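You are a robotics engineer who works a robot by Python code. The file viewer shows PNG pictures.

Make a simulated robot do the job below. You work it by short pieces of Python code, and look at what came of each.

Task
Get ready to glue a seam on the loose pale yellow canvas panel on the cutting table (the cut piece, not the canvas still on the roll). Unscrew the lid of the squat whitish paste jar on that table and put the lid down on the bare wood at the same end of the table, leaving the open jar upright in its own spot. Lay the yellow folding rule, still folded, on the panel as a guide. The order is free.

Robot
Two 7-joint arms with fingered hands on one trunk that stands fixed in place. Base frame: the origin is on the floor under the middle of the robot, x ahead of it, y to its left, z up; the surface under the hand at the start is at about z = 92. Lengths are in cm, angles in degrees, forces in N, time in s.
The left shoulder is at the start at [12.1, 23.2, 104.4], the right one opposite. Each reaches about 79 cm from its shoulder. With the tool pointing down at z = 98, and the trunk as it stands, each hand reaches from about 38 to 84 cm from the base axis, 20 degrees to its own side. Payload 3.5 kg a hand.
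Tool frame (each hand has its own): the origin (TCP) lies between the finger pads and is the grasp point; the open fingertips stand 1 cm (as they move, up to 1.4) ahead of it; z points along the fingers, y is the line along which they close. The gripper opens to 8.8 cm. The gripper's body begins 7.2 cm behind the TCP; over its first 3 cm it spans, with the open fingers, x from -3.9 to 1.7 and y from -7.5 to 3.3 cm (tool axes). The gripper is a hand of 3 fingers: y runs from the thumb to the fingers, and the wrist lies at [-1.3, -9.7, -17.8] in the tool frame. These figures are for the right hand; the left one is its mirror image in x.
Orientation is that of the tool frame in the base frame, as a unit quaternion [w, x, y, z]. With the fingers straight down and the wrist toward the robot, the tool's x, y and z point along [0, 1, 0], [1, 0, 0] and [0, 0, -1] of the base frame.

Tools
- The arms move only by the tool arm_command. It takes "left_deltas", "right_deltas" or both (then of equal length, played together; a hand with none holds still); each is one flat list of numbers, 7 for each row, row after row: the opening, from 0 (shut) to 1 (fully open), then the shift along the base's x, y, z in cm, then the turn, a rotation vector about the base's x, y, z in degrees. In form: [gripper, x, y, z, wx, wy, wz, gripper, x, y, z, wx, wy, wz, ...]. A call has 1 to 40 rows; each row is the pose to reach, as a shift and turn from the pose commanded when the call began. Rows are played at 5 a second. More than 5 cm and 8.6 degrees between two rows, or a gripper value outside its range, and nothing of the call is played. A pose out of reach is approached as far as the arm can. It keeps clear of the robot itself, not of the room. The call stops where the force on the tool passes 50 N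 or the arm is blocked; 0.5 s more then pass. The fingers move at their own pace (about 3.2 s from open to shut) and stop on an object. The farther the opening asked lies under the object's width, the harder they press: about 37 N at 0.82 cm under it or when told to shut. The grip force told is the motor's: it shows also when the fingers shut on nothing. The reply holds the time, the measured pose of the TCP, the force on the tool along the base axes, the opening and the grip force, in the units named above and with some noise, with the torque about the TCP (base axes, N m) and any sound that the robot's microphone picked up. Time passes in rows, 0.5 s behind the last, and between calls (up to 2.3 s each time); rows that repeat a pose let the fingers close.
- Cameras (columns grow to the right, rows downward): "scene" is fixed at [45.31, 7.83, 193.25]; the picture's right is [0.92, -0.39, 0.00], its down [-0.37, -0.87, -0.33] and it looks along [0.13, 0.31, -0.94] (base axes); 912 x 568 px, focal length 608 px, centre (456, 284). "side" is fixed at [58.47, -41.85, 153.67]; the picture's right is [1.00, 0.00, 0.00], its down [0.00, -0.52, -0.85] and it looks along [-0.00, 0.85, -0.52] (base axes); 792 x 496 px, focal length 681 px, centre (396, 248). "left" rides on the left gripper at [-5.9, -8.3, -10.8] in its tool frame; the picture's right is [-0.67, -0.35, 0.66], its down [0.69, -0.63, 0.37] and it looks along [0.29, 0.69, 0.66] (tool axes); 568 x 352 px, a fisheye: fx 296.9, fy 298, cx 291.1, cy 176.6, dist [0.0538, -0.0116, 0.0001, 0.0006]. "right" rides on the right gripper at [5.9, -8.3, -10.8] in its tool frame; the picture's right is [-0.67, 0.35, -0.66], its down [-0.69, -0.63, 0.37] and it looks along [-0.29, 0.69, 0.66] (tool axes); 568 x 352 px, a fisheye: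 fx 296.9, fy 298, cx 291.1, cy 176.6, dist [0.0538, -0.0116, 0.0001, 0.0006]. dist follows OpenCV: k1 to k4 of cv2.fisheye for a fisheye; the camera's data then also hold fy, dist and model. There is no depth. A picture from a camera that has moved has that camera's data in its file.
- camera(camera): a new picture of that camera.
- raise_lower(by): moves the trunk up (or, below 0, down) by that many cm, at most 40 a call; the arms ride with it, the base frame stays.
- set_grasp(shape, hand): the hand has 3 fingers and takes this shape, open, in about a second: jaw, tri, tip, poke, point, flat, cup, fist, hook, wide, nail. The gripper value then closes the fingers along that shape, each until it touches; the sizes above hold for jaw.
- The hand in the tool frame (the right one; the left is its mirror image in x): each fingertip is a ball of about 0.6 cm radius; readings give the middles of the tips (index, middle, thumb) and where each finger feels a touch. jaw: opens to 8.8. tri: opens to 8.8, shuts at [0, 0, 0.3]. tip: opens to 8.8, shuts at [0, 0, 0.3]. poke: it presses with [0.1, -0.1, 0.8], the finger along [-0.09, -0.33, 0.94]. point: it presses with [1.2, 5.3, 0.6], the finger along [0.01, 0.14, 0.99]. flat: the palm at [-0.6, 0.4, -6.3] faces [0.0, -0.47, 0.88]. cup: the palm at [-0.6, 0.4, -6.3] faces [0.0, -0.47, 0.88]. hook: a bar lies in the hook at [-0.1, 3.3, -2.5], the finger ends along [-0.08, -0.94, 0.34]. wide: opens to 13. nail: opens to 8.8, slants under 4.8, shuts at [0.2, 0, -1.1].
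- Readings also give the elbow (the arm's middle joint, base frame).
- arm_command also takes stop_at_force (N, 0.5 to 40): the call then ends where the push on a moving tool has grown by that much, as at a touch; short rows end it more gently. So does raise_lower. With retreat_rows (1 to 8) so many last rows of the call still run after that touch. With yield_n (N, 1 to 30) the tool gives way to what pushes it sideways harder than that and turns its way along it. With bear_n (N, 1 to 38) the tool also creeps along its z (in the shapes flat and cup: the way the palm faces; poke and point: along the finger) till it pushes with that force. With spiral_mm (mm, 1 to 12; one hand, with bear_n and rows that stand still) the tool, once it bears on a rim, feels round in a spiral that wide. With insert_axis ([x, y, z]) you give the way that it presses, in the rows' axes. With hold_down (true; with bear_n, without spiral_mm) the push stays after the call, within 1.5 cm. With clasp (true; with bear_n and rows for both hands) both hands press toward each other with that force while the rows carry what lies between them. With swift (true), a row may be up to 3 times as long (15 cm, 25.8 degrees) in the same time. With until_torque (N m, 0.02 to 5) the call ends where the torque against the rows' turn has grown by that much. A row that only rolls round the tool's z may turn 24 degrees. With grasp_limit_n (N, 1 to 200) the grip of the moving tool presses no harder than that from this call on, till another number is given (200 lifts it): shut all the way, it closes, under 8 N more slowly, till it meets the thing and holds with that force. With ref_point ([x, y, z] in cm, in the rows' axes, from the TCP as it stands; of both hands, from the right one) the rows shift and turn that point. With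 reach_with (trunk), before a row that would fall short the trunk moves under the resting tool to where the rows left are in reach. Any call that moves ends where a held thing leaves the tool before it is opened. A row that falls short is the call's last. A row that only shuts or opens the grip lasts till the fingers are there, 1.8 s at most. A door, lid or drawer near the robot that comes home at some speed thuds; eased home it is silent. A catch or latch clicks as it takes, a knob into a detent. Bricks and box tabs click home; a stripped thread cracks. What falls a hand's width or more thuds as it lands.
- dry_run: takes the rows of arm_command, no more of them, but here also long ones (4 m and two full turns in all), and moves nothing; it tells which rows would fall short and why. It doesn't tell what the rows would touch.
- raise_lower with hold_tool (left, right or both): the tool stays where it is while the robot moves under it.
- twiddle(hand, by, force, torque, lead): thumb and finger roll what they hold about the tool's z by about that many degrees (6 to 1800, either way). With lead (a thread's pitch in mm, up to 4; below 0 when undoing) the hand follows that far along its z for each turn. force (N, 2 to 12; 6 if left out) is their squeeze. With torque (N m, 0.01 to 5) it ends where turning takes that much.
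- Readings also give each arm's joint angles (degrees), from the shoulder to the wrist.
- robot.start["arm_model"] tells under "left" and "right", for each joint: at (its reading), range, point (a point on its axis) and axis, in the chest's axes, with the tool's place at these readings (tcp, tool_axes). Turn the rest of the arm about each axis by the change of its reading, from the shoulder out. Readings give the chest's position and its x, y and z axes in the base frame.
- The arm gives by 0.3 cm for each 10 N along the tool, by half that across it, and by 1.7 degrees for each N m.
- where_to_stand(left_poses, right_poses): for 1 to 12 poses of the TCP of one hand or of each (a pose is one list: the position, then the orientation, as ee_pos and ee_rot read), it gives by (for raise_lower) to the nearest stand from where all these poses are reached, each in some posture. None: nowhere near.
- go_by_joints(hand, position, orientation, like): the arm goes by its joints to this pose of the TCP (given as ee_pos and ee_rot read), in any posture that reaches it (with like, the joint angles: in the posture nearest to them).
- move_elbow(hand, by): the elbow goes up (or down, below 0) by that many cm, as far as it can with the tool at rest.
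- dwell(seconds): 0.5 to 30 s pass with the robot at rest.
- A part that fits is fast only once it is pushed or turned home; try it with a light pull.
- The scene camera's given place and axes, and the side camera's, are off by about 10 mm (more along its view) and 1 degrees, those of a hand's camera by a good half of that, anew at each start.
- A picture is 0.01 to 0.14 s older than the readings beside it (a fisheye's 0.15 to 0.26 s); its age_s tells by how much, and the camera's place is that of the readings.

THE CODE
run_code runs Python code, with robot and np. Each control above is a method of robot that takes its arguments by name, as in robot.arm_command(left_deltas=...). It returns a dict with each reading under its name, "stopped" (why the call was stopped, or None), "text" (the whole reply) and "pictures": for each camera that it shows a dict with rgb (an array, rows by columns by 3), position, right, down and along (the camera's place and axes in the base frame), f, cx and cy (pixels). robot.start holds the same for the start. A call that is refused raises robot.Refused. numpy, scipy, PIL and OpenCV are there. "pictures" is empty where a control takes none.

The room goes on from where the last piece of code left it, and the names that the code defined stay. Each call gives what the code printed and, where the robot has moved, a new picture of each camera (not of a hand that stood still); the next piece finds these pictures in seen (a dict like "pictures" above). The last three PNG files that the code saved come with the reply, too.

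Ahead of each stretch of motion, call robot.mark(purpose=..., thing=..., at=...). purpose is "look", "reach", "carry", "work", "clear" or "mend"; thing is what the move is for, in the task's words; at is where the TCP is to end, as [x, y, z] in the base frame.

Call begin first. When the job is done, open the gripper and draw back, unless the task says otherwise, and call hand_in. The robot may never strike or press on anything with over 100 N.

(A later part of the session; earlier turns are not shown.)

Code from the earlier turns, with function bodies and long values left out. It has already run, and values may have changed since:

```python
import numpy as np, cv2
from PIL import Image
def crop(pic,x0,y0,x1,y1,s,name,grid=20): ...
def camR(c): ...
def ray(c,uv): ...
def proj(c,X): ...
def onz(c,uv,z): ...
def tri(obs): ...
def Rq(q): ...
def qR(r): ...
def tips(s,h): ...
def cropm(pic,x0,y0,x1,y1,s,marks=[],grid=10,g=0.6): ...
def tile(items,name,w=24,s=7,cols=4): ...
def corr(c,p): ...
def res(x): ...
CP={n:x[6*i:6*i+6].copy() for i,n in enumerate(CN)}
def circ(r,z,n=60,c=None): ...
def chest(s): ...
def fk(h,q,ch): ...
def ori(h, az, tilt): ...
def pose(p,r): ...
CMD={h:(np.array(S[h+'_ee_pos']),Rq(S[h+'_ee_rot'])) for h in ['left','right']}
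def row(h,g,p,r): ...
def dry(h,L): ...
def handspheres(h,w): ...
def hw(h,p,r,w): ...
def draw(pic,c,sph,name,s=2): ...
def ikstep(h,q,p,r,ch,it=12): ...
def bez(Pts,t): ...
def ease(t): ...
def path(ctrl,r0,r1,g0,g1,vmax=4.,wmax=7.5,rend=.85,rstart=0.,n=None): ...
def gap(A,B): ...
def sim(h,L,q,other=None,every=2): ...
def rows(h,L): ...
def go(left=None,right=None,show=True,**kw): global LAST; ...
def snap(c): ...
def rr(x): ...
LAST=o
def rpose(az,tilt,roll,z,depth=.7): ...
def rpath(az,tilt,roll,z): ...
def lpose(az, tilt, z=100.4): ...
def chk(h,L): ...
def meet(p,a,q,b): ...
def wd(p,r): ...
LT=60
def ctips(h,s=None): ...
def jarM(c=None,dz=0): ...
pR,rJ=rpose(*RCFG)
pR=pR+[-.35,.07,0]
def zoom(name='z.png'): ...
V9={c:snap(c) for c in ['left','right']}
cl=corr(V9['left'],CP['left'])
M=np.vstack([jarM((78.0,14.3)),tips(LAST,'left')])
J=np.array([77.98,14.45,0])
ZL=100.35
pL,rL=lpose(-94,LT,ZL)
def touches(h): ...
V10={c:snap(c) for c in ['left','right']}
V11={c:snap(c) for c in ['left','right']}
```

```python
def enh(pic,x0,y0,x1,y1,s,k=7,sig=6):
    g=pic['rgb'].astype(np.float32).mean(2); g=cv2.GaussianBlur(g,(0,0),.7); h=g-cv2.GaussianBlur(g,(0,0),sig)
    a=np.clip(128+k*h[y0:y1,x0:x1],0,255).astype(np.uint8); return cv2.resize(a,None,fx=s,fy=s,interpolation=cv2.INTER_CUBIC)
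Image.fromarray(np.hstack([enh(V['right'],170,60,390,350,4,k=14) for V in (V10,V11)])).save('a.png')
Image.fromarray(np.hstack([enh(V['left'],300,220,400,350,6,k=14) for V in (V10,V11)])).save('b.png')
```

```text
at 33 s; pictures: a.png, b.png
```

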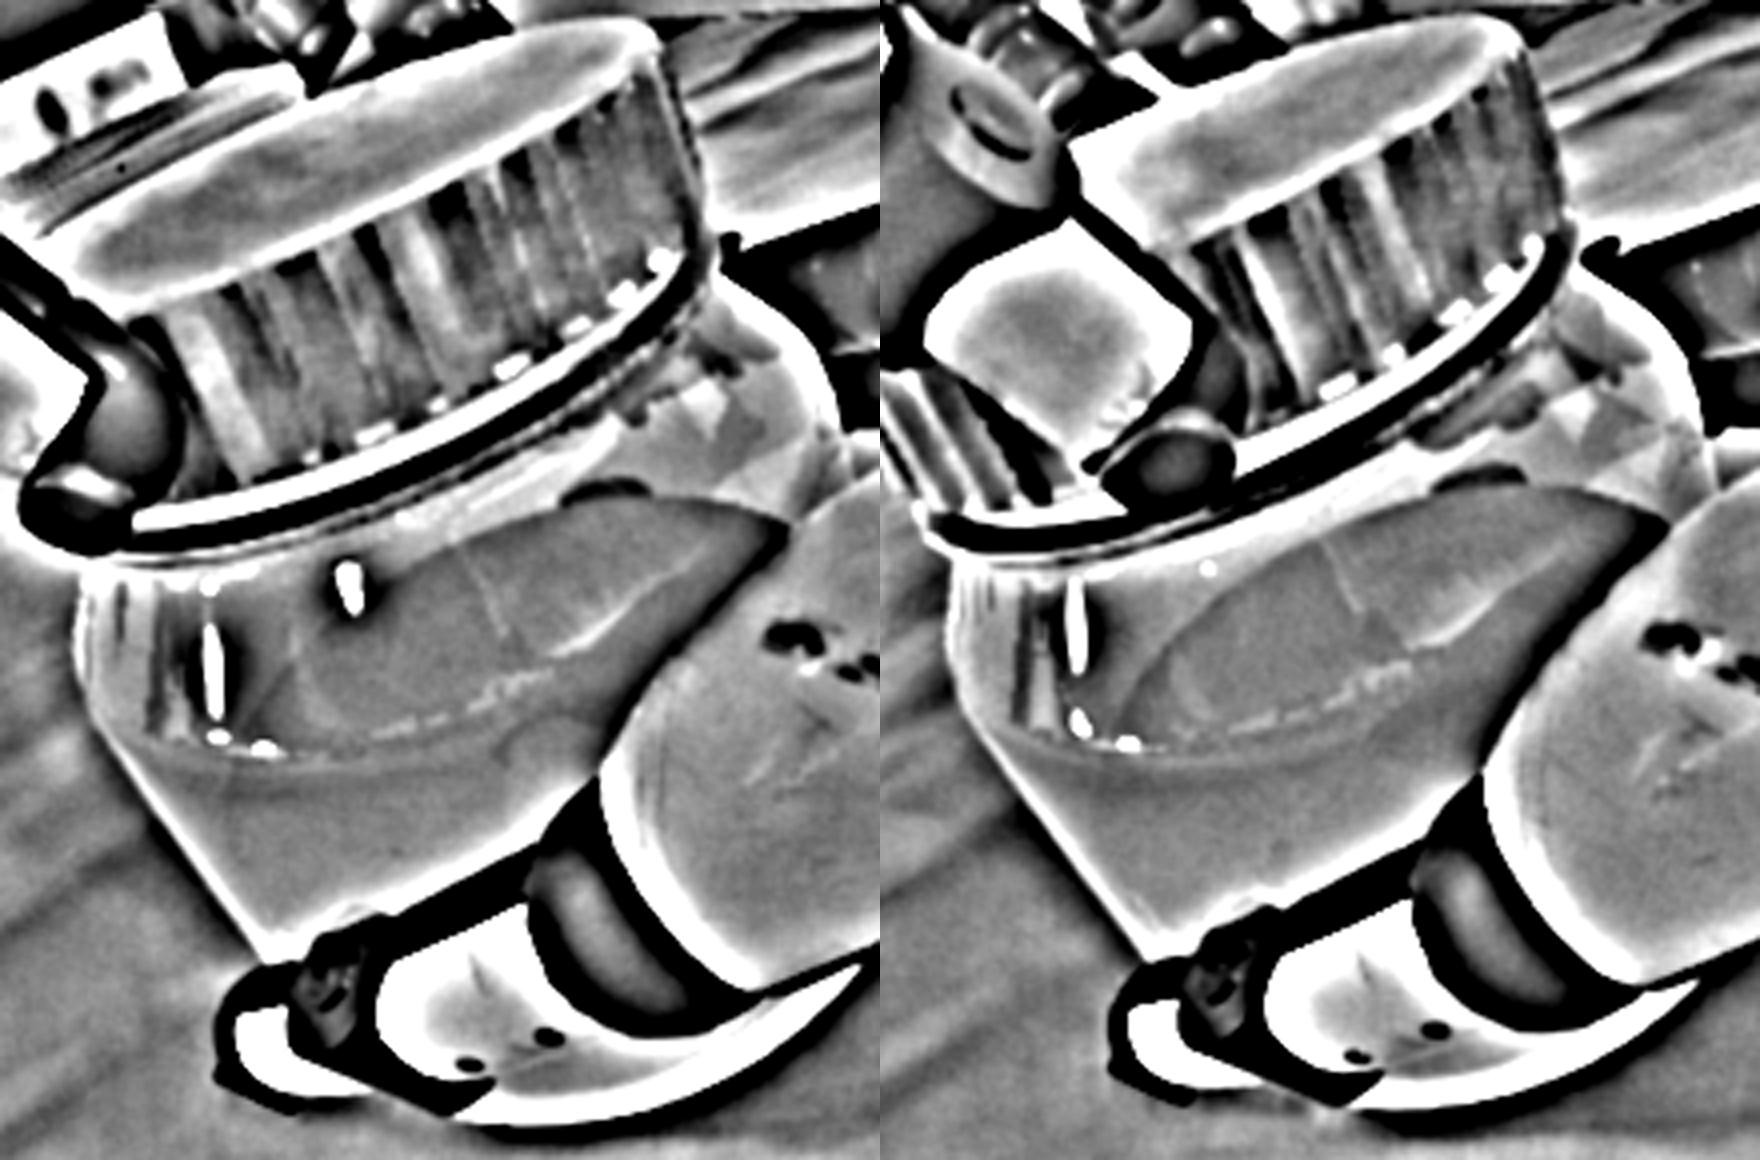

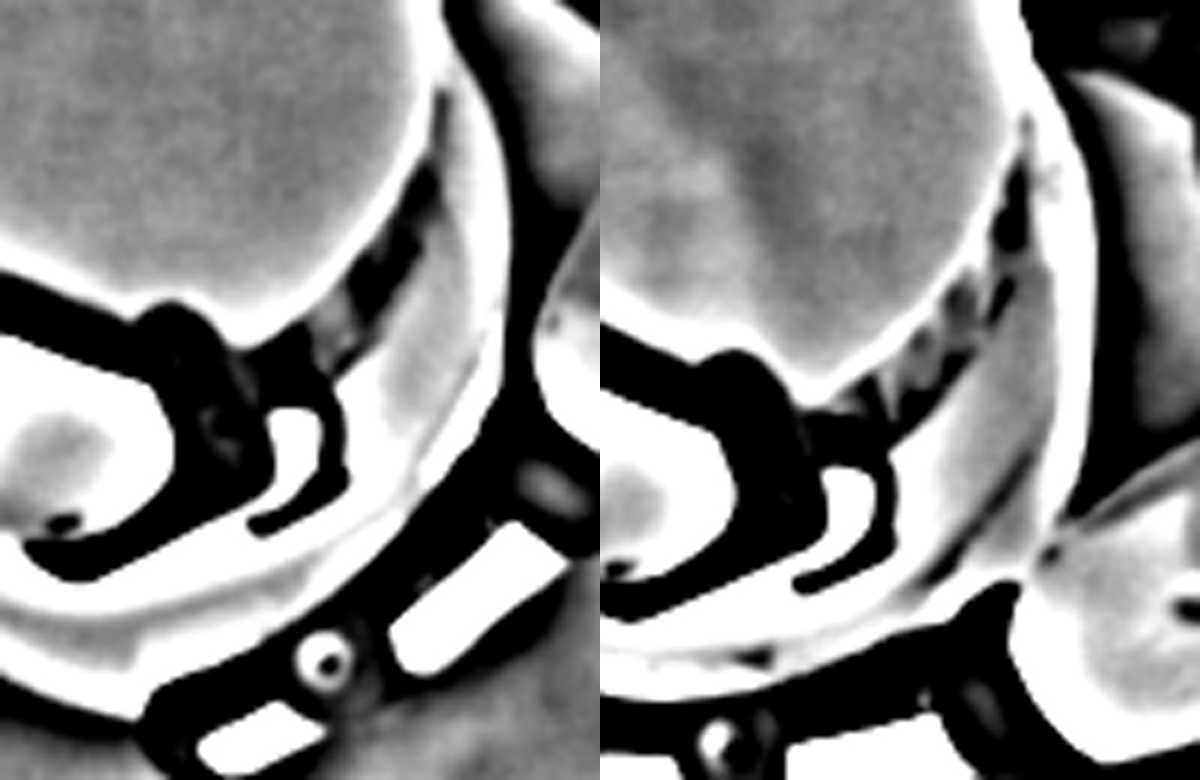

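```python
A=(-64,-64,-62,-59,-55,-51,-48)
o=go(left=[(0,)+lpose(a,LT,ZL+(a+94)*.001) for a in A],right=[(0,pR,rJ)]*len(A),grasp_limit_n=45)
print(touches('left'),touches('right'))
V12={c:snap(c) for c in ['left','right']}
Image.fromarray(np.hstack([cropm(V['right'],130,30,410,350,3,grid=20) for V in (V11,V12)])).save('b.png')
```

```text
STOP None
clock: 34.6
left_ee_pos: [77.73, 14.41, 100.82]
left_ee_rot: [0.238, 0.393, 0.882, -0.103]
left_wrist_force: [2.5, 1.2, 0.0]
left_wrist_torque: [-0.03, 0.06, 0.0]
left_width: 4.87
left_gripper_force: 37.3
left_shape: jaw
left_fingertips: [[-0.55, 3.65, 0.31], [1.05, 3.72, 0.35], [-0.22, -3.45, 0.31]]
left_touch: [[-0.46, 3.49, 0.19], [1.01, 3.39, 0.28], [-0.18, -3.15, 0.11]]
left_joint angles: [106.9, 44.7, -61.5, 62.9, 80.6, -88.9, 120.5]
left_elbow: [40.96, 31.79, 108.51]
right_ee_pos: [77.82, 14.88, 94.98]
right_ee_rot: [-0.329, 0.604, 0.568, 0.452]
right_wrist_force: [-4.5, -1.9, 3.3]
right_wrist_torque: [0.12, -0.11, -0.01]
right_width: 7.52
right_gripper_force: 36.9
right_shape: wide
right_fingertips: [[0.48, 4.52, 0.2], [-0.92, 4.14, 0.49], [-0.1, -4.14, 0.35]]
right_touch: [[0.55, 4.27, -0.9], [-0.83, 3.88, 0.36], [-0.15, -3.82, -0.42]]
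right_joint angles: [102.5, 15.1, -70.3, 36.5, -103.1, 12.3, -108.0]
right_elbow: [41.69, -17.41, 101.37]
left joints allow a turn about the tool's z of: [110.0, -30.0]
right joints allow a turn about the tool's z of: [30.0, 0.0]
trunk travel left (down, up): [-12.1, 33.4]
chest position: [6.25, -0.02, 103.33]
chest axes: [[0.956, -0.0001, -0.2935], [0.0, 1.0, -0.0004], [0.2935, 0.0003, 0.956]]
[(3.3, 36, 100.9), (3.3, 57, 100.09), (3.36, -137, 100.8)] [(3.93, -11, 96.32), (3.76, -2, 94.53), (4.01, 173, 94.56)]
at 35 s; pictures: scene, right, left, side, b.png
```

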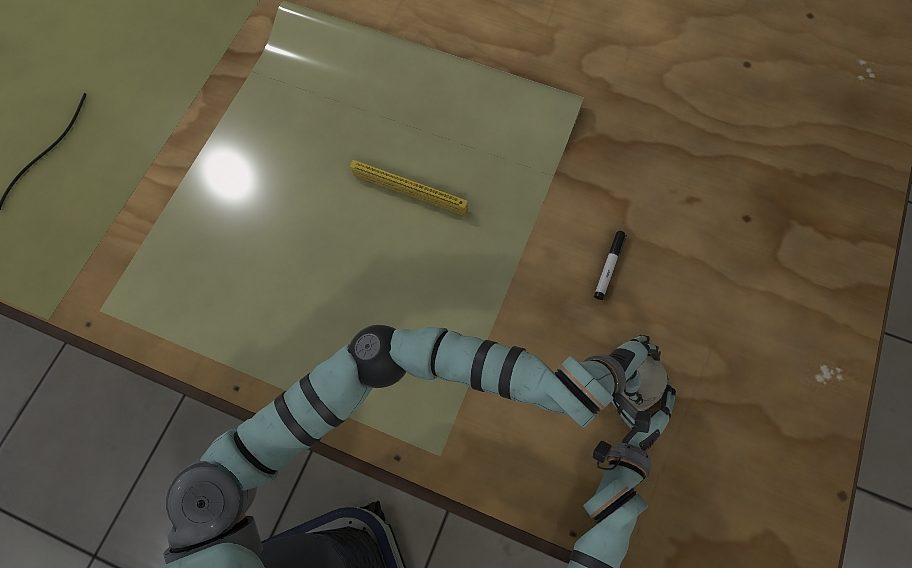

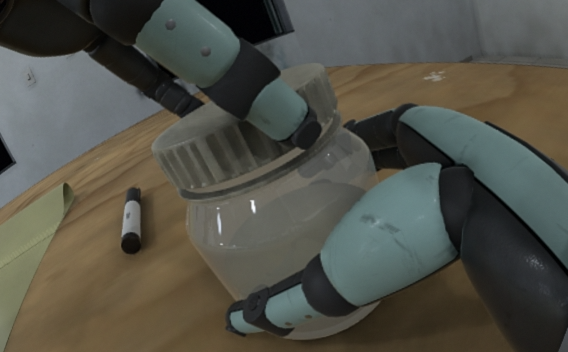

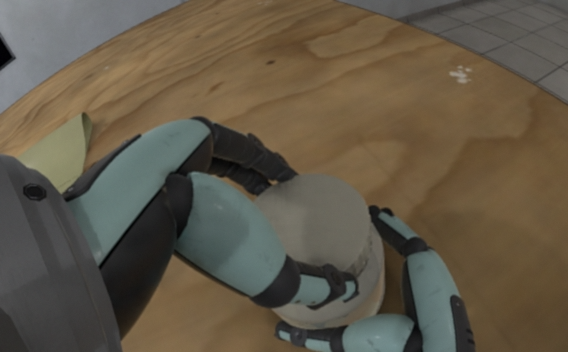

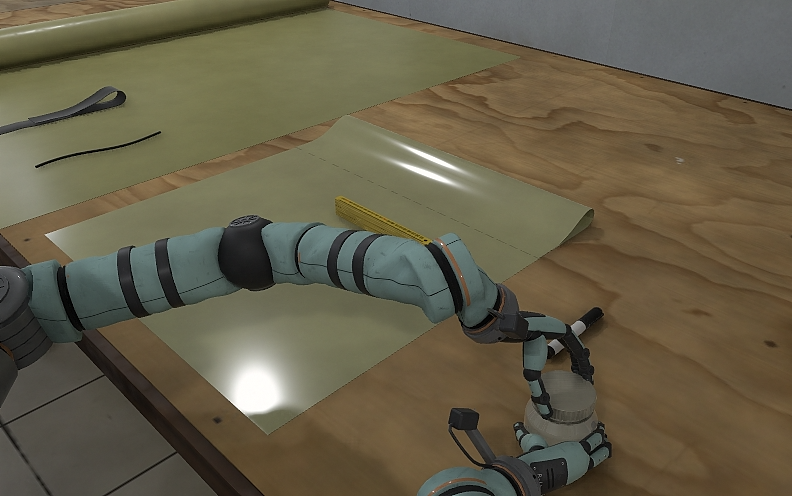

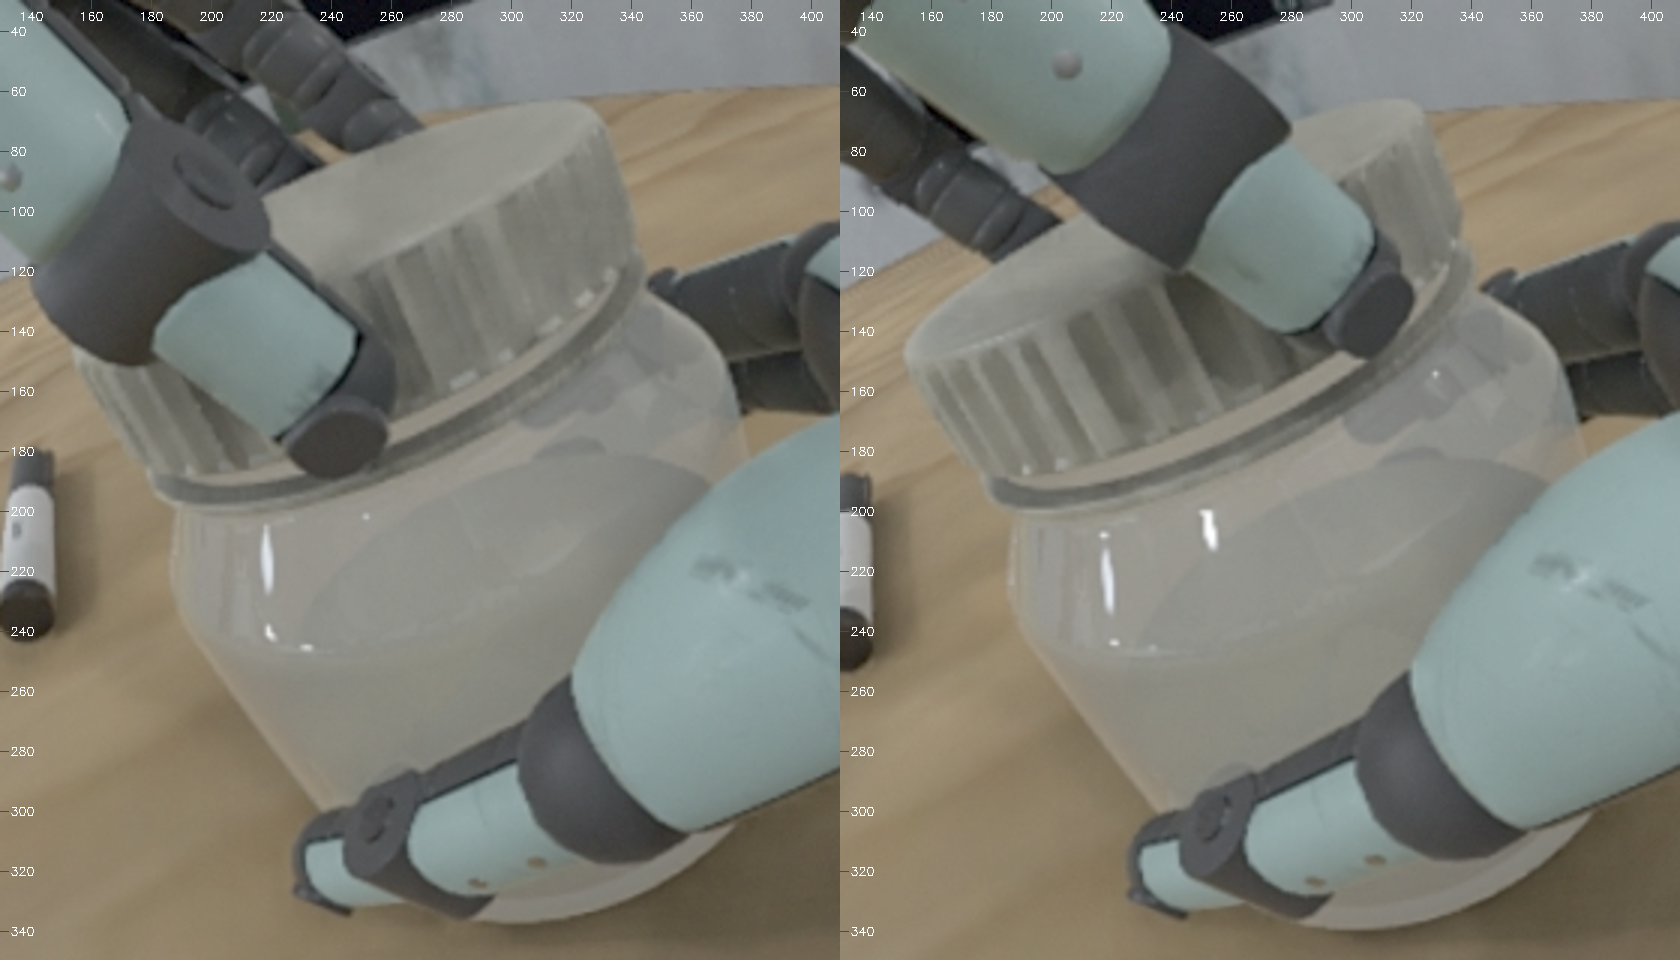

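```python
J=np.array([78.05,14.52,0])
A=(-44,-38,-31,-24,-17,-12,-10)
o=go(left=[(0,)+lpose(a,LT,ZL+(a+94)*.0013) for a in A],right=[(0,pR,rJ)]*len(A),grasp_limit_n=16,until_torque=0.8)
print(touches('left'),touches('right')); zoom()
```

```text
STOP None
clock: 36.5
left_ee_pos: [77.93, 14.36, 100.92]
left_ee_rot: [0.257, 0.084, 0.962, -0.025]
left_wrist_force: [3.5, 0.8, -0.5]
left_wrist_torque: [-0.12, 0.05, -0.1]
left_width: 6.42
left_gripper_force: 16.1
left_shape: jaw
left_fingertips: [[-0.54, 3.69, 0.41], [0.9, 3.7, 0.24], [0.02, -3.65, 0.31]]
left_touch: [[-0.47, 3.43, 0.26], [0.86, 3.42, 0.28], [0.02, -3.4, 0.16]]
left_joint angles: [115.3, 26.1, -66.9, 37.6, 82.0, -114.9, 158.5]
left_elbow: [41.81, 21.08, 109.76]
right_ee_pos: [77.85, 14.98, 94.87]
right_ee_rot: [-0.329, 0.604, 0.568, 0.453]
right_wrist_force: [-4.2, -1.3, -0.1]
right_wrist_torque: [0.17, -0.15, 0.1]
right_width: 8.41
right_gripper_force: 16.3
right_shape: wide
right_fingertips: [[0.49, 4.88, 0.08], [-0.92, 4.14, 0.49], [-0.07, -4.3, 0.33]]
right_touch: [[0.91, 3.76, -3.13], [-0.73, 3.87, 0.41], [0.13, -3.27, -2.03]]
right_joint angles: [102.4, 15.1, -70.3, 36.6, -103.2, 12.1, -108.0]
right_elbow: [41.73, -17.84, 101.08]
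left joints allow a turn about the tool's z of: [110.0, 0.0]
right joints allow a turn about the tool's z of: [30.0, 0.0]
trunk travel left (down, up): [-12.1, 33.4]
chest position: [6.39, 0.09, 103.31]
chest axes: [[0.9557, 0.0, -0.2942], [-0.0001, 1.0, -0.0001], [0.2942, 0.0002, 0.9557]]
[(3.28, 72, 100.91), (3.31, 92, 100.23), (3.58, -100, 100.79)] [(3.87, -41, 97.32), (3.72, 0, 94.5), (3.88, -167, 95.37)]
at 36 s; pictures: scene, right, left, side, z.png
```

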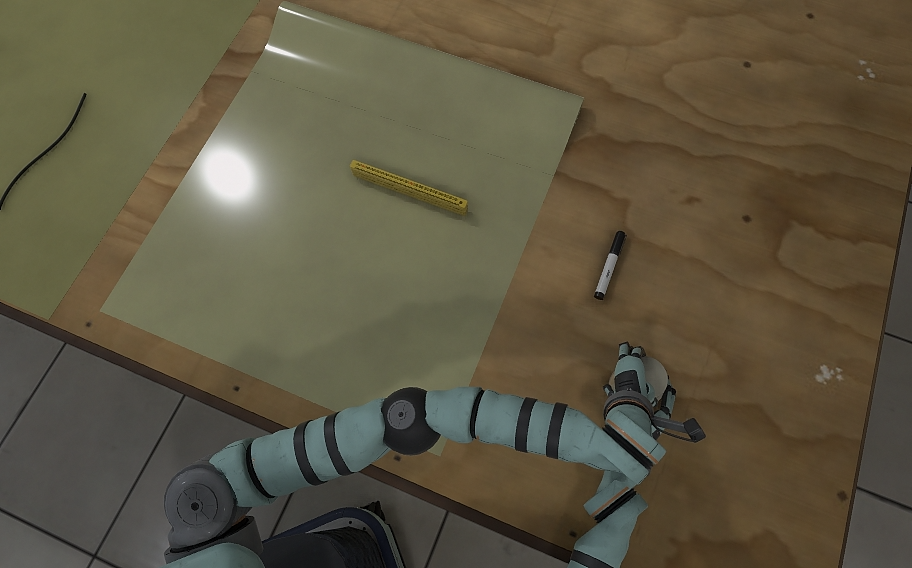

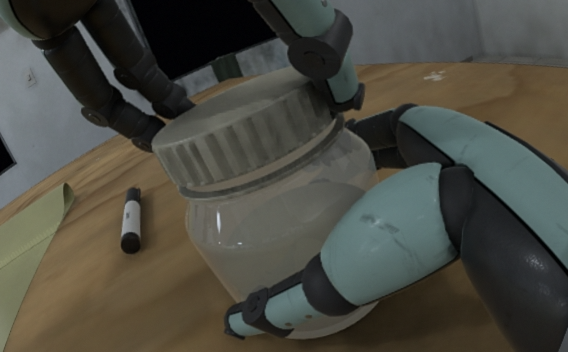

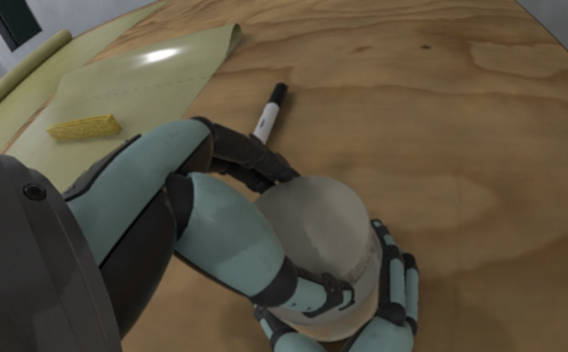

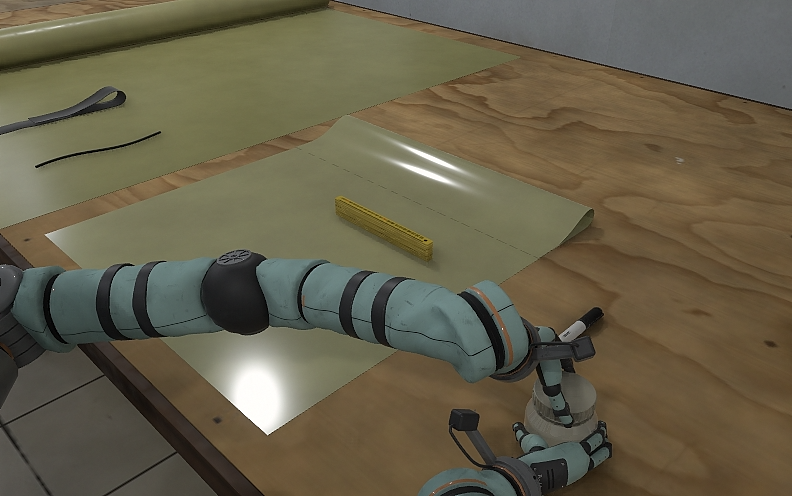

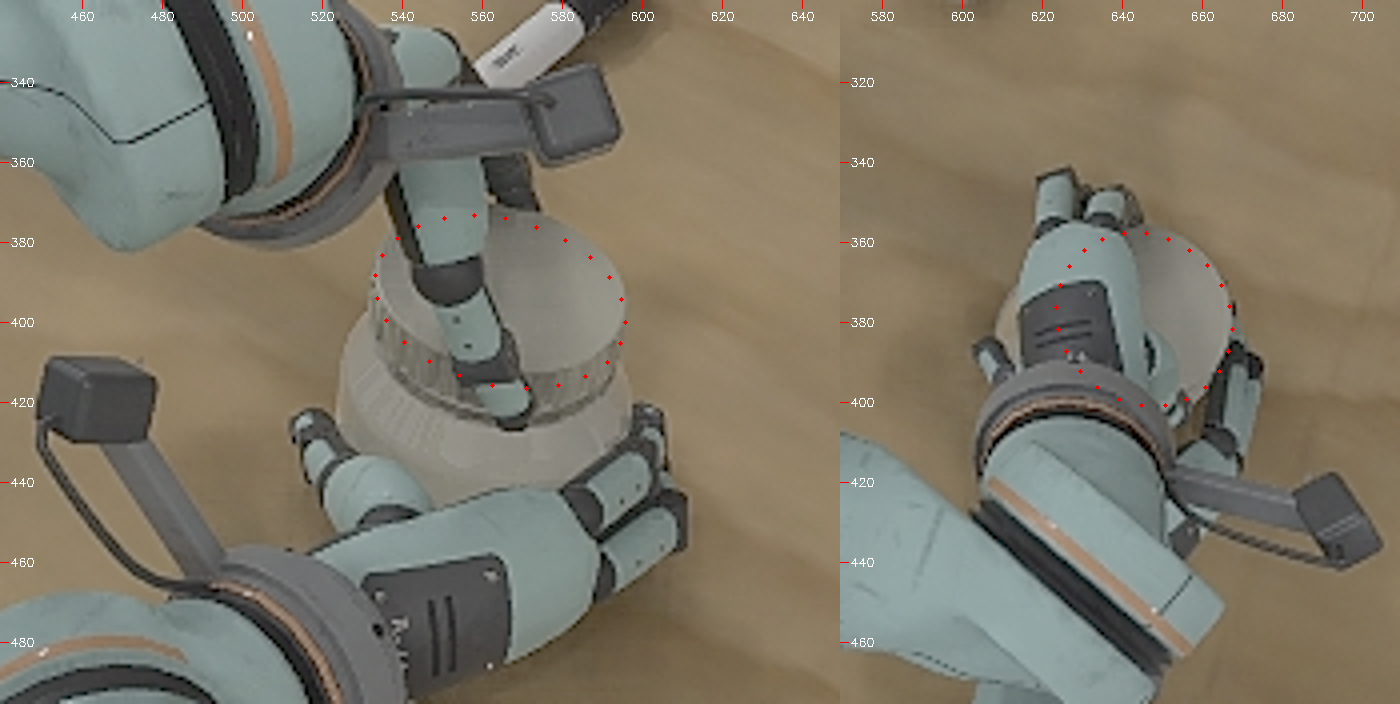

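```python
J=np.array([78.1,14.53,0])
FW=[-91,-84,-76,-68,-60,-52,-44,-36,-28,-20,-13,-10]
BK=[-14,-22,-30,-38,-46,-54,-62,-70,-78,-86,-92,-94]
def stroke(z0,pull=.15,rise=.1,lim=12):
    p,r=CMD['left']
    L=[(.92,p,r)]+[(.94,)+lpose(a,LT,z0) for a in BK]+[(0,)+lpose(-94,LT,z0)]
    o=go(left=L,grasp_limit_n=lim,show=False)
    print('regrip',o['stopped'],o['left_width'],o['left_gripper_force'],o['left_wrist_force'],o['right_wrist_force'],touches('left'))
    if o['stopped'] or not 5.5<o['left_width']<7.3: return o
    o=go(left=[(0,)+lpose(a,LT,z0+rise*(a+94)/84+pull*max(0,(a+36)/26)) for a in FW],until_torque=.8)
    print(touches('left'),touches('right')); return o
V13={'right':snap('right')}
o=stroke(100.35)
V14={'right':snap('right')}
Image.fromarray(np.hstack([cropm(V['right'],130,30,410,350,3,grid=20) for V in (V13,V14)])).save('b.png')
```

```text
regrip None 6.79 12.2 [-1.9, -1.0, 0.6] [3.0, 0.8, 1.3] [(3.38, -8, 101.53), (3.33, 5, 100.13), (3.43, 179, 100.77)]
STOP None
clock: 45.0
left_ee_pos: [78.04, 14.26, 100.97]
left_ee_rot: [0.256, 0.084, 0.963, -0.025]
left_wrist_force: [1.3, -2.1, -4.5]
left_wrist_torque: [-0.21, 0.04, -0.08]
left_width: 6.48
left_gripper_force: 11.4
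left_shape: jaw
left_fingertips: [[-0.46, 4.08, 0.44], [0.84, 3.81, 0.3], [0.04, -3.58, 0.24]]
left_touch: [[-0.34, 3.6, -0.16], [0.93, 3.48, 0.4], [0.11, -3.09, 0.12]]
left_joint angles: [116.2, 26.1, -69.0, 36.8, 83.7, -113.9, 158.0]
left_elbow: [41.57, 20.83, 110.01]
right_ee_pos: [77.85, 15.04, 94.91]
right_ee_rot: [-0.33, 0.604, 0.567, 0.452]
right_wrist_force: [-1.9, 1.0, 3.0]
right_wrist_torque: [0.05, -0.07, 0.1]
right_width: 7.59
right_gripper_force: 15.2
right_shape: wide
right_fingertips: [[0.51, 4.77, 0.15], [-0.9, 4.3, 0.49], [-0.12, -4.15, 0.31]]
right_touch: [[0.87, 3.81, -3.18], [-0.87, 4.0, 0.4], [-0.07, -3.72, -0.43]]
right_joint angles: [102.7, 15.1, -70.5, 36.6, -103.5, 12.5, -107.5]
right_elbow: [41.51, -17.29, 101.36]
left joints allow a turn about the tool's z of: [110.0, 0.0]
trunk travel left (down, up): [-12.1, 33.4]
chest position: [6.33, 0.04, 103.27]
chest axes: [[0.9554, -0.0001, -0.2953], [0.0, 1.0, -0.0004], [0.2953, 0.0004, 0.9554]]
[(3.33, 76, 101.26), (3.26, 91, 100.14), (3.37, -101, 100.83)] [(3.89, -42, 97.33), (3.8, 0, 94.42), (4.03, 171, 94.58)]
at 45 s; pictures: scene, right, side, b.png
```

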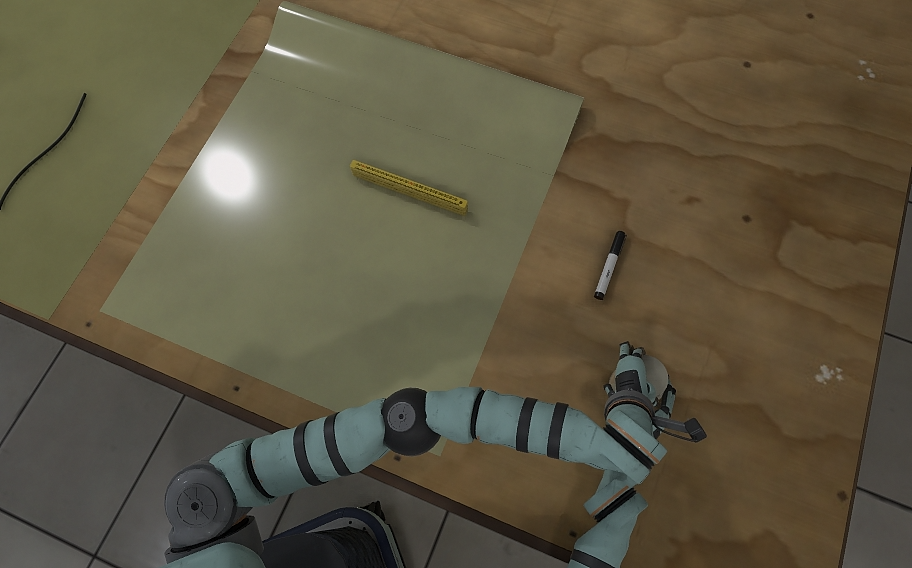

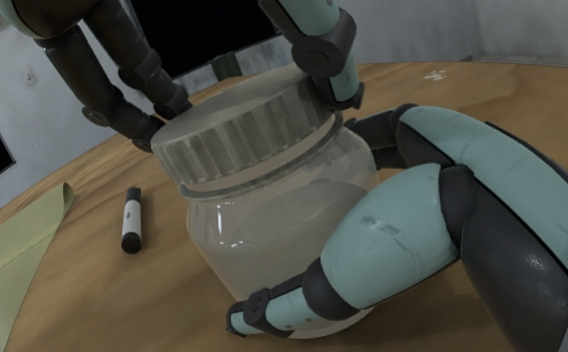

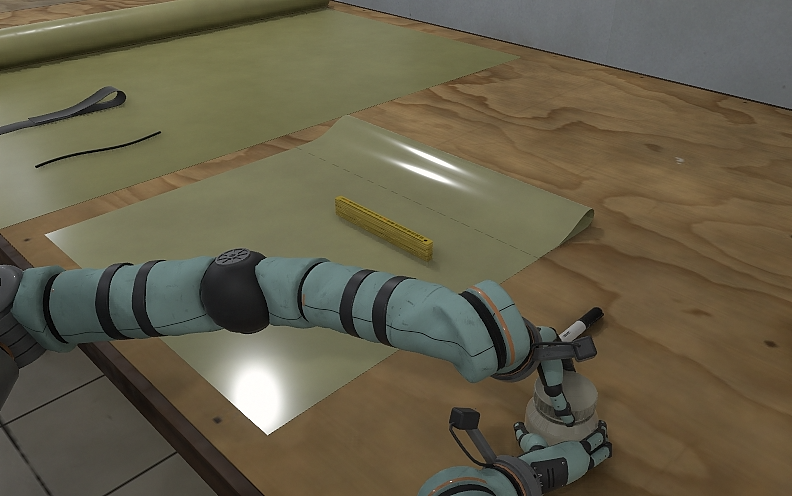

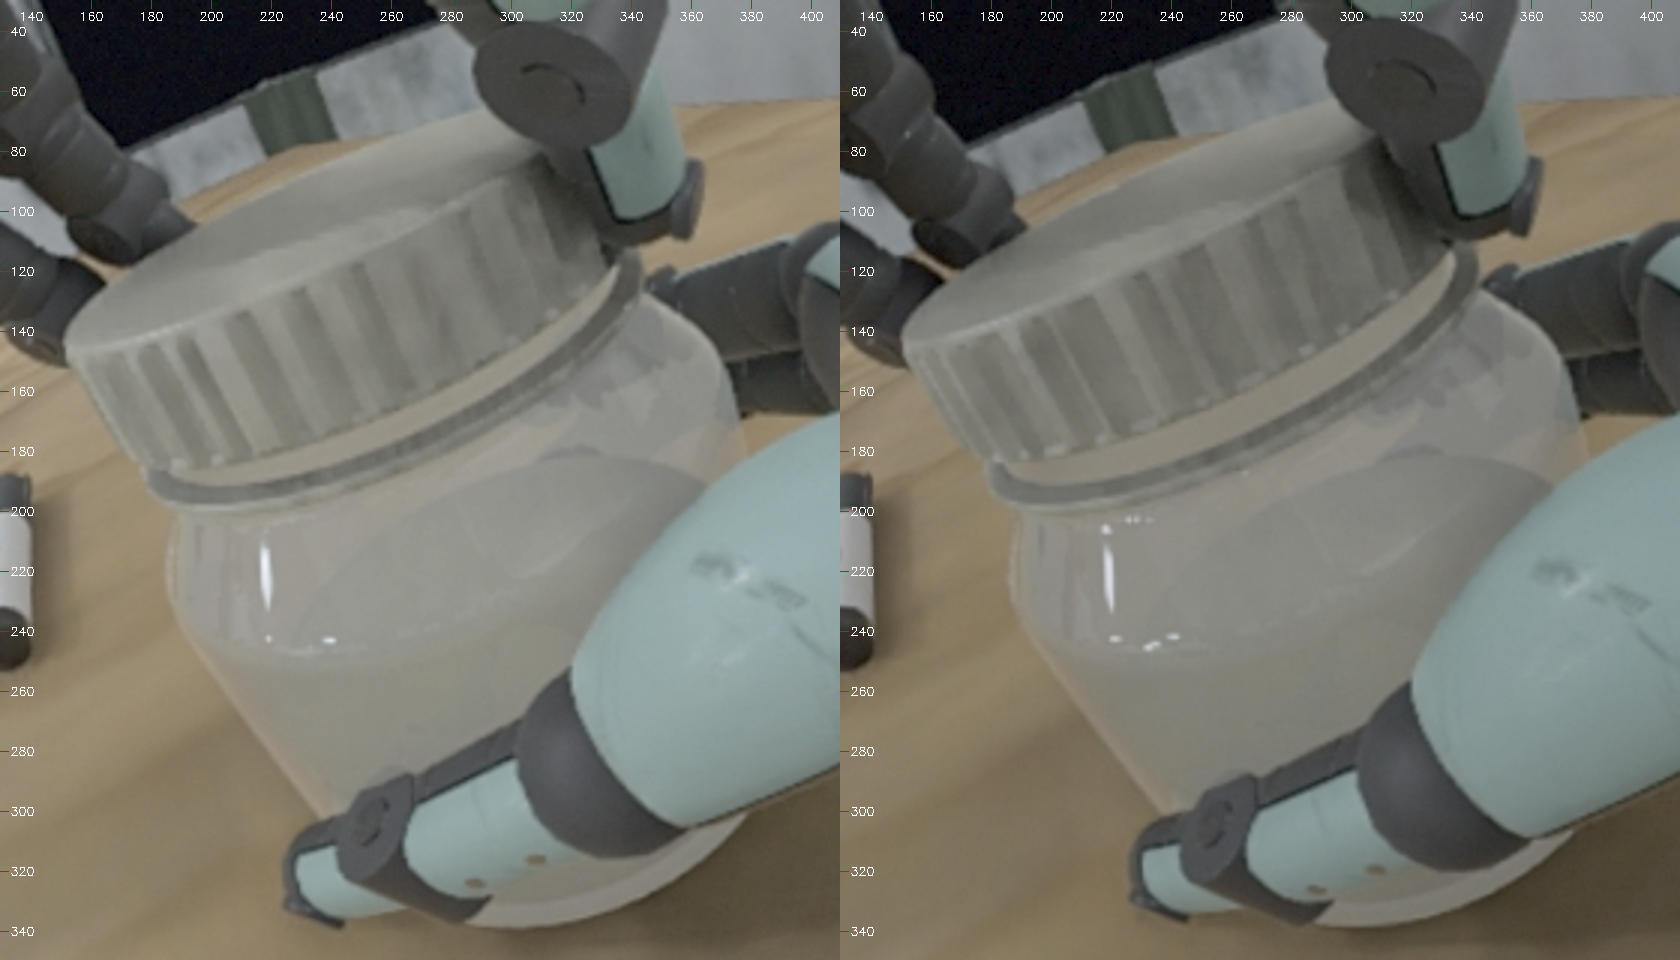

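```python
J=np.array([78.08,14.48,0])
o=stroke(100.45)
V15={'right':snap('right')}
Image.fromarray(np.hstack([cropm(V['right'],130,30,410,350,3,grid=20) for V in (V14,V15)])).save('b.png')
```

```text
regrip None 7.03 12.0 [-0.9, -0.9, 0.3] [1.3, -0.2, 1.5] [(3.45, -9, 101.26), (3.49, 4, 99.9), (3.46, 178, 100.55)]
STOP None
clock: 53.7
left_ee_pos: [78.18, 14.33, 100.95]
left_ee_rot: [0.257, 0.083, 0.963, -0.026]
left_wrist_force: [0.9, 0.3, -3.7]
left_wrist_torque: [-0.11, 0.02, -0.1]
left_width: 7.02
left_gripper_force: 12.1
left_shape: jaw
left_fingertips: [[-0.45, 3.84, 0.49], [1.01, 3.88, 0.37], [0.15, -3.59, 0.35]]
left_touch: [[-0.46, 3.5, -0.15], [0.87, 3.45, 0.39], [0.24, -3.29, 0.23]]
left_joint angles: [115.9, 25.6, -67.8, 36.0, 82.6, -113.9, 157.5]
left_elbow: [41.5, 20.78, 110.24]
right_ee_pos: [77.96, 14.95, 94.9]
right_ee_rot: [-0.33, 0.605, 0.566, 0.453]
right_wrist_force: [-2.0, 0.0, 1.8]
right_wrist_torque: [0.06, -0.08, 0.06]
right_width: 7.59
right_gripper_force: 15.8
right_shape: wide
right_fingertips: [[0.51, 4.89, 0.14], [-0.9, 4.3, 0.49], [-0.08, -4.23, 0.27]]
right_touch: [[0.91, 3.87, -3.17], [-0.94, 3.89, 0.35], [-0.08, -3.75, -0.38]]
right_joint angles: [102.5, 14.9, -70.3, 36.1, -102.4, 12.4, -108.8]
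right_elbow: [41.63, -17.1, 101.27]
left joints allow a turn about the tool's z of: [110.0, 0.0]
trunk travel left (down, up): [-12.0, 33.4]
chest position: [6.32, -0.02, 103.35]
chest axes: [[0.9558, 0.0, -0.2939], [-0.0001, 1.0, -0.0001], [0.2939, 0.0001, 0.9558]]
[(3.4, 72, 101.28), (3.34, 88, 100.15), (3.42, -99, 100.66)] [(4.05, -40, 97.36), (3.82, -2, 94.35), (3.92, 171, 94.54)]
at 54 s; pictures: scene, left, side, b.png
```

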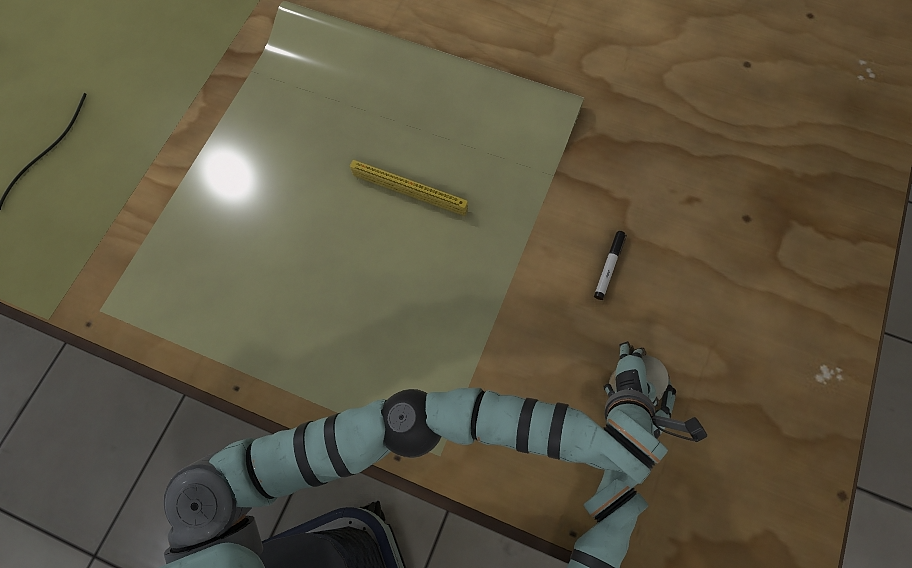

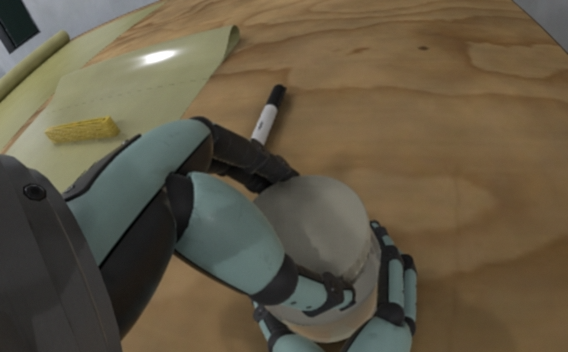

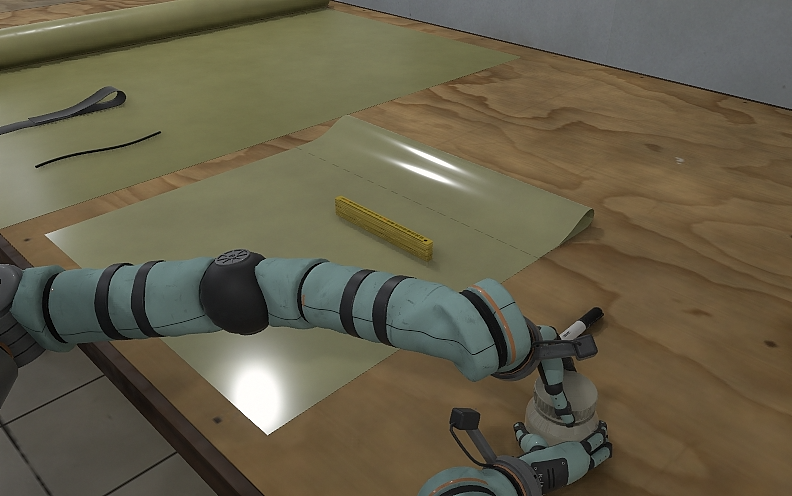

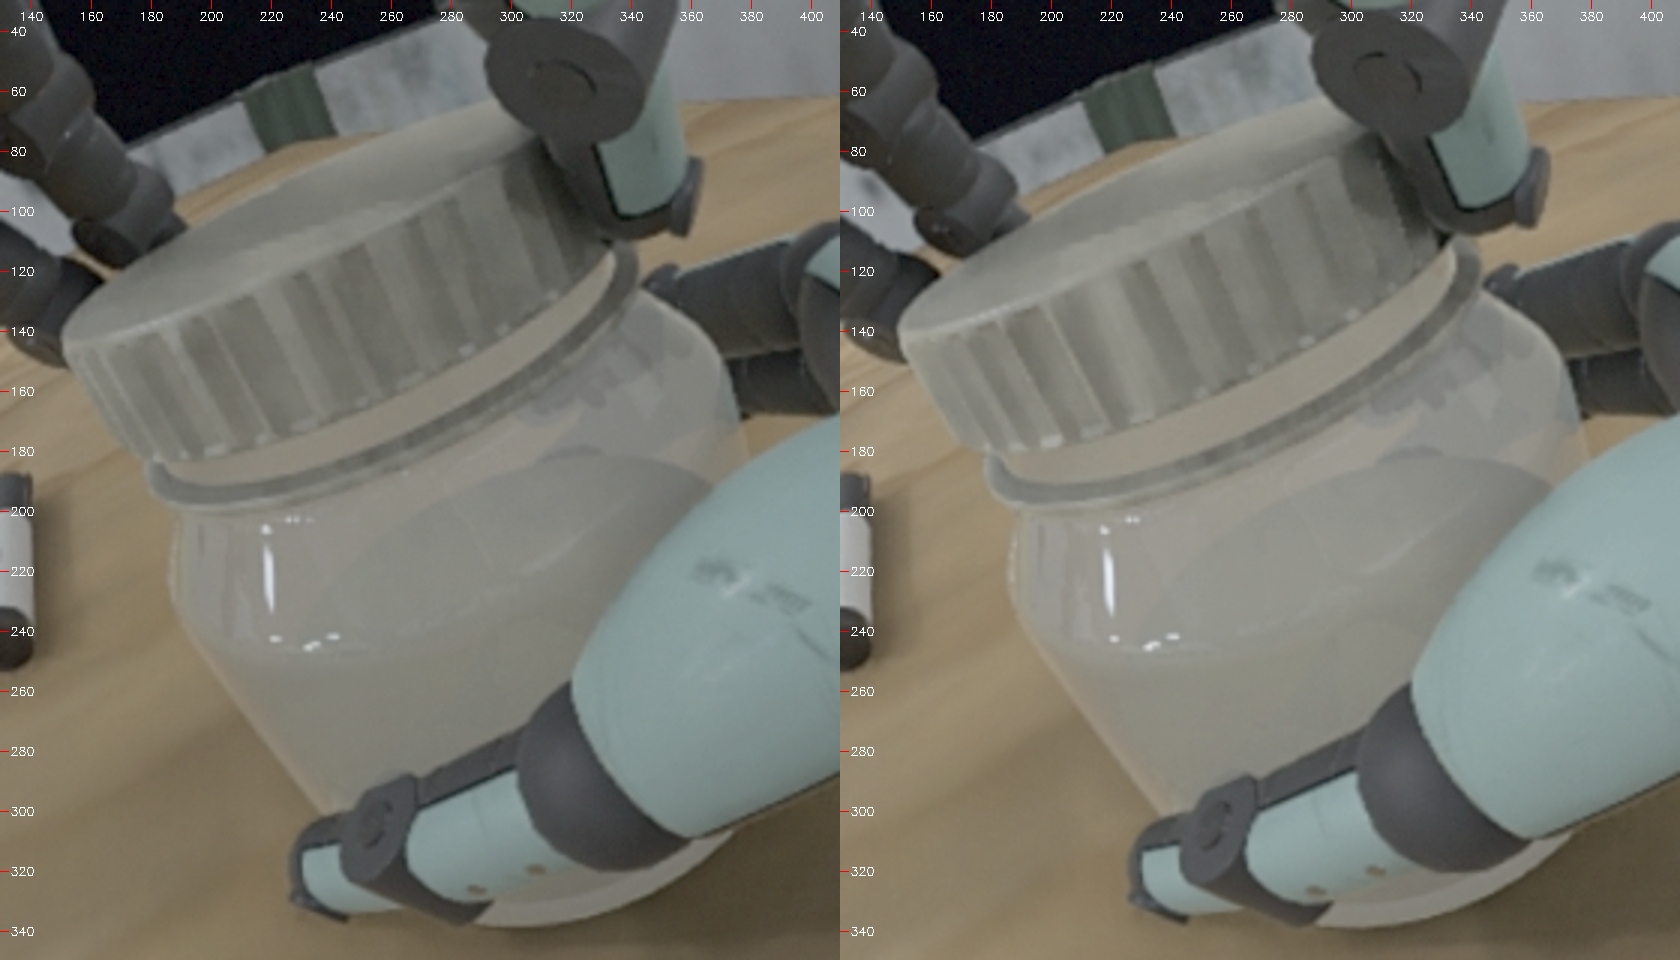

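```python
o=stroke(100.75)
V16={'right':snap('right')}
Image.fromarray(np.hstack([cropm(V['right'],130,30,410,350,3,grid=20) for V in (V15,V16)])).save('b.png')
```

```text
regrip None 6.37 11.6 [1.7, 0.3, 0.1] [-2.3, 0.2, 2.4] [(3.38, -17, 101.33), (3.46, 6, 100.52), (3.39, 180, 101.11)]
STOP None
clock: 62.3
left_ee_pos: [78.04, 14.38, 101.47]
left_ee_rot: [0.258, 0.083, 0.962, -0.023]
left_wrist_force: [2.6, 1.5, -1.1]
left_wrist_torque: [0.0, -0.02, -0.01]
left_width: 6.4
left_gripper_force: 12.2
left_shape: jaw
left_fingertips: [[-0.48, 3.6, 0.34], [0.91, 3.84, 0.4], [0.01, -3.85, 0.22]]
left_touch: [[-0.5, 3.23, 0.3], [0.95, 3.43, 0.39], [-0.07, -3.44, 0.1]]
left_joint angles: [116.2, 25.5, -67.6, 35.8, 82.2, -114.2, 157.3]
left_elbow: [41.65, 20.38, 110.2]
right_ee_pos: [77.99, 14.92, 94.84]
right_ee_rot: [-0.33, 0.605, 0.566, 0.453]
right_wrist_force: [-4.3, -1.7, -0.4]
right_wrist_torque: [0.14, -0.17, 0.01]
right_width: 7.69
right_gripper_force: 16.1
right_shape: wide
right_fingertips: [[0.55, 4.8, 0.17], [-0.9, 4.3, 0.49], [-0.05, -4.35, 0.28]]
right_touch: [[0.89, 3.77, -3.21], [-0.86, 4.04, 0.39], [0.17, -3.32, -2.05]]
right_joint angles: [102.5, 14.9, -70.5, 36.2, -102.9, 12.1, -108.0]
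right_elbow: [41.67, -17.64, 101.32]
left joints allow a turn about the tool's z of: [110.0, 0.0]
trunk travel left (down, up): [-12.1, 33.4]
chest position: [6.3, -0.04, 103.41]
chest axes: [[0.9558, -0.0001, -0.294], [0.0, 1.0, -0.0003], [0.294, 0.0003, 0.9558]]
[(3.17, 70, 101.46), (3.39, 91, 100.65), (3.55, -98, 101.42)] [(4.03, -42, 97.28), (4.0, -2, 94.36), (3.83, -167, 95.38)]
at 62 s; pictures: scene, left, side, b.png
```

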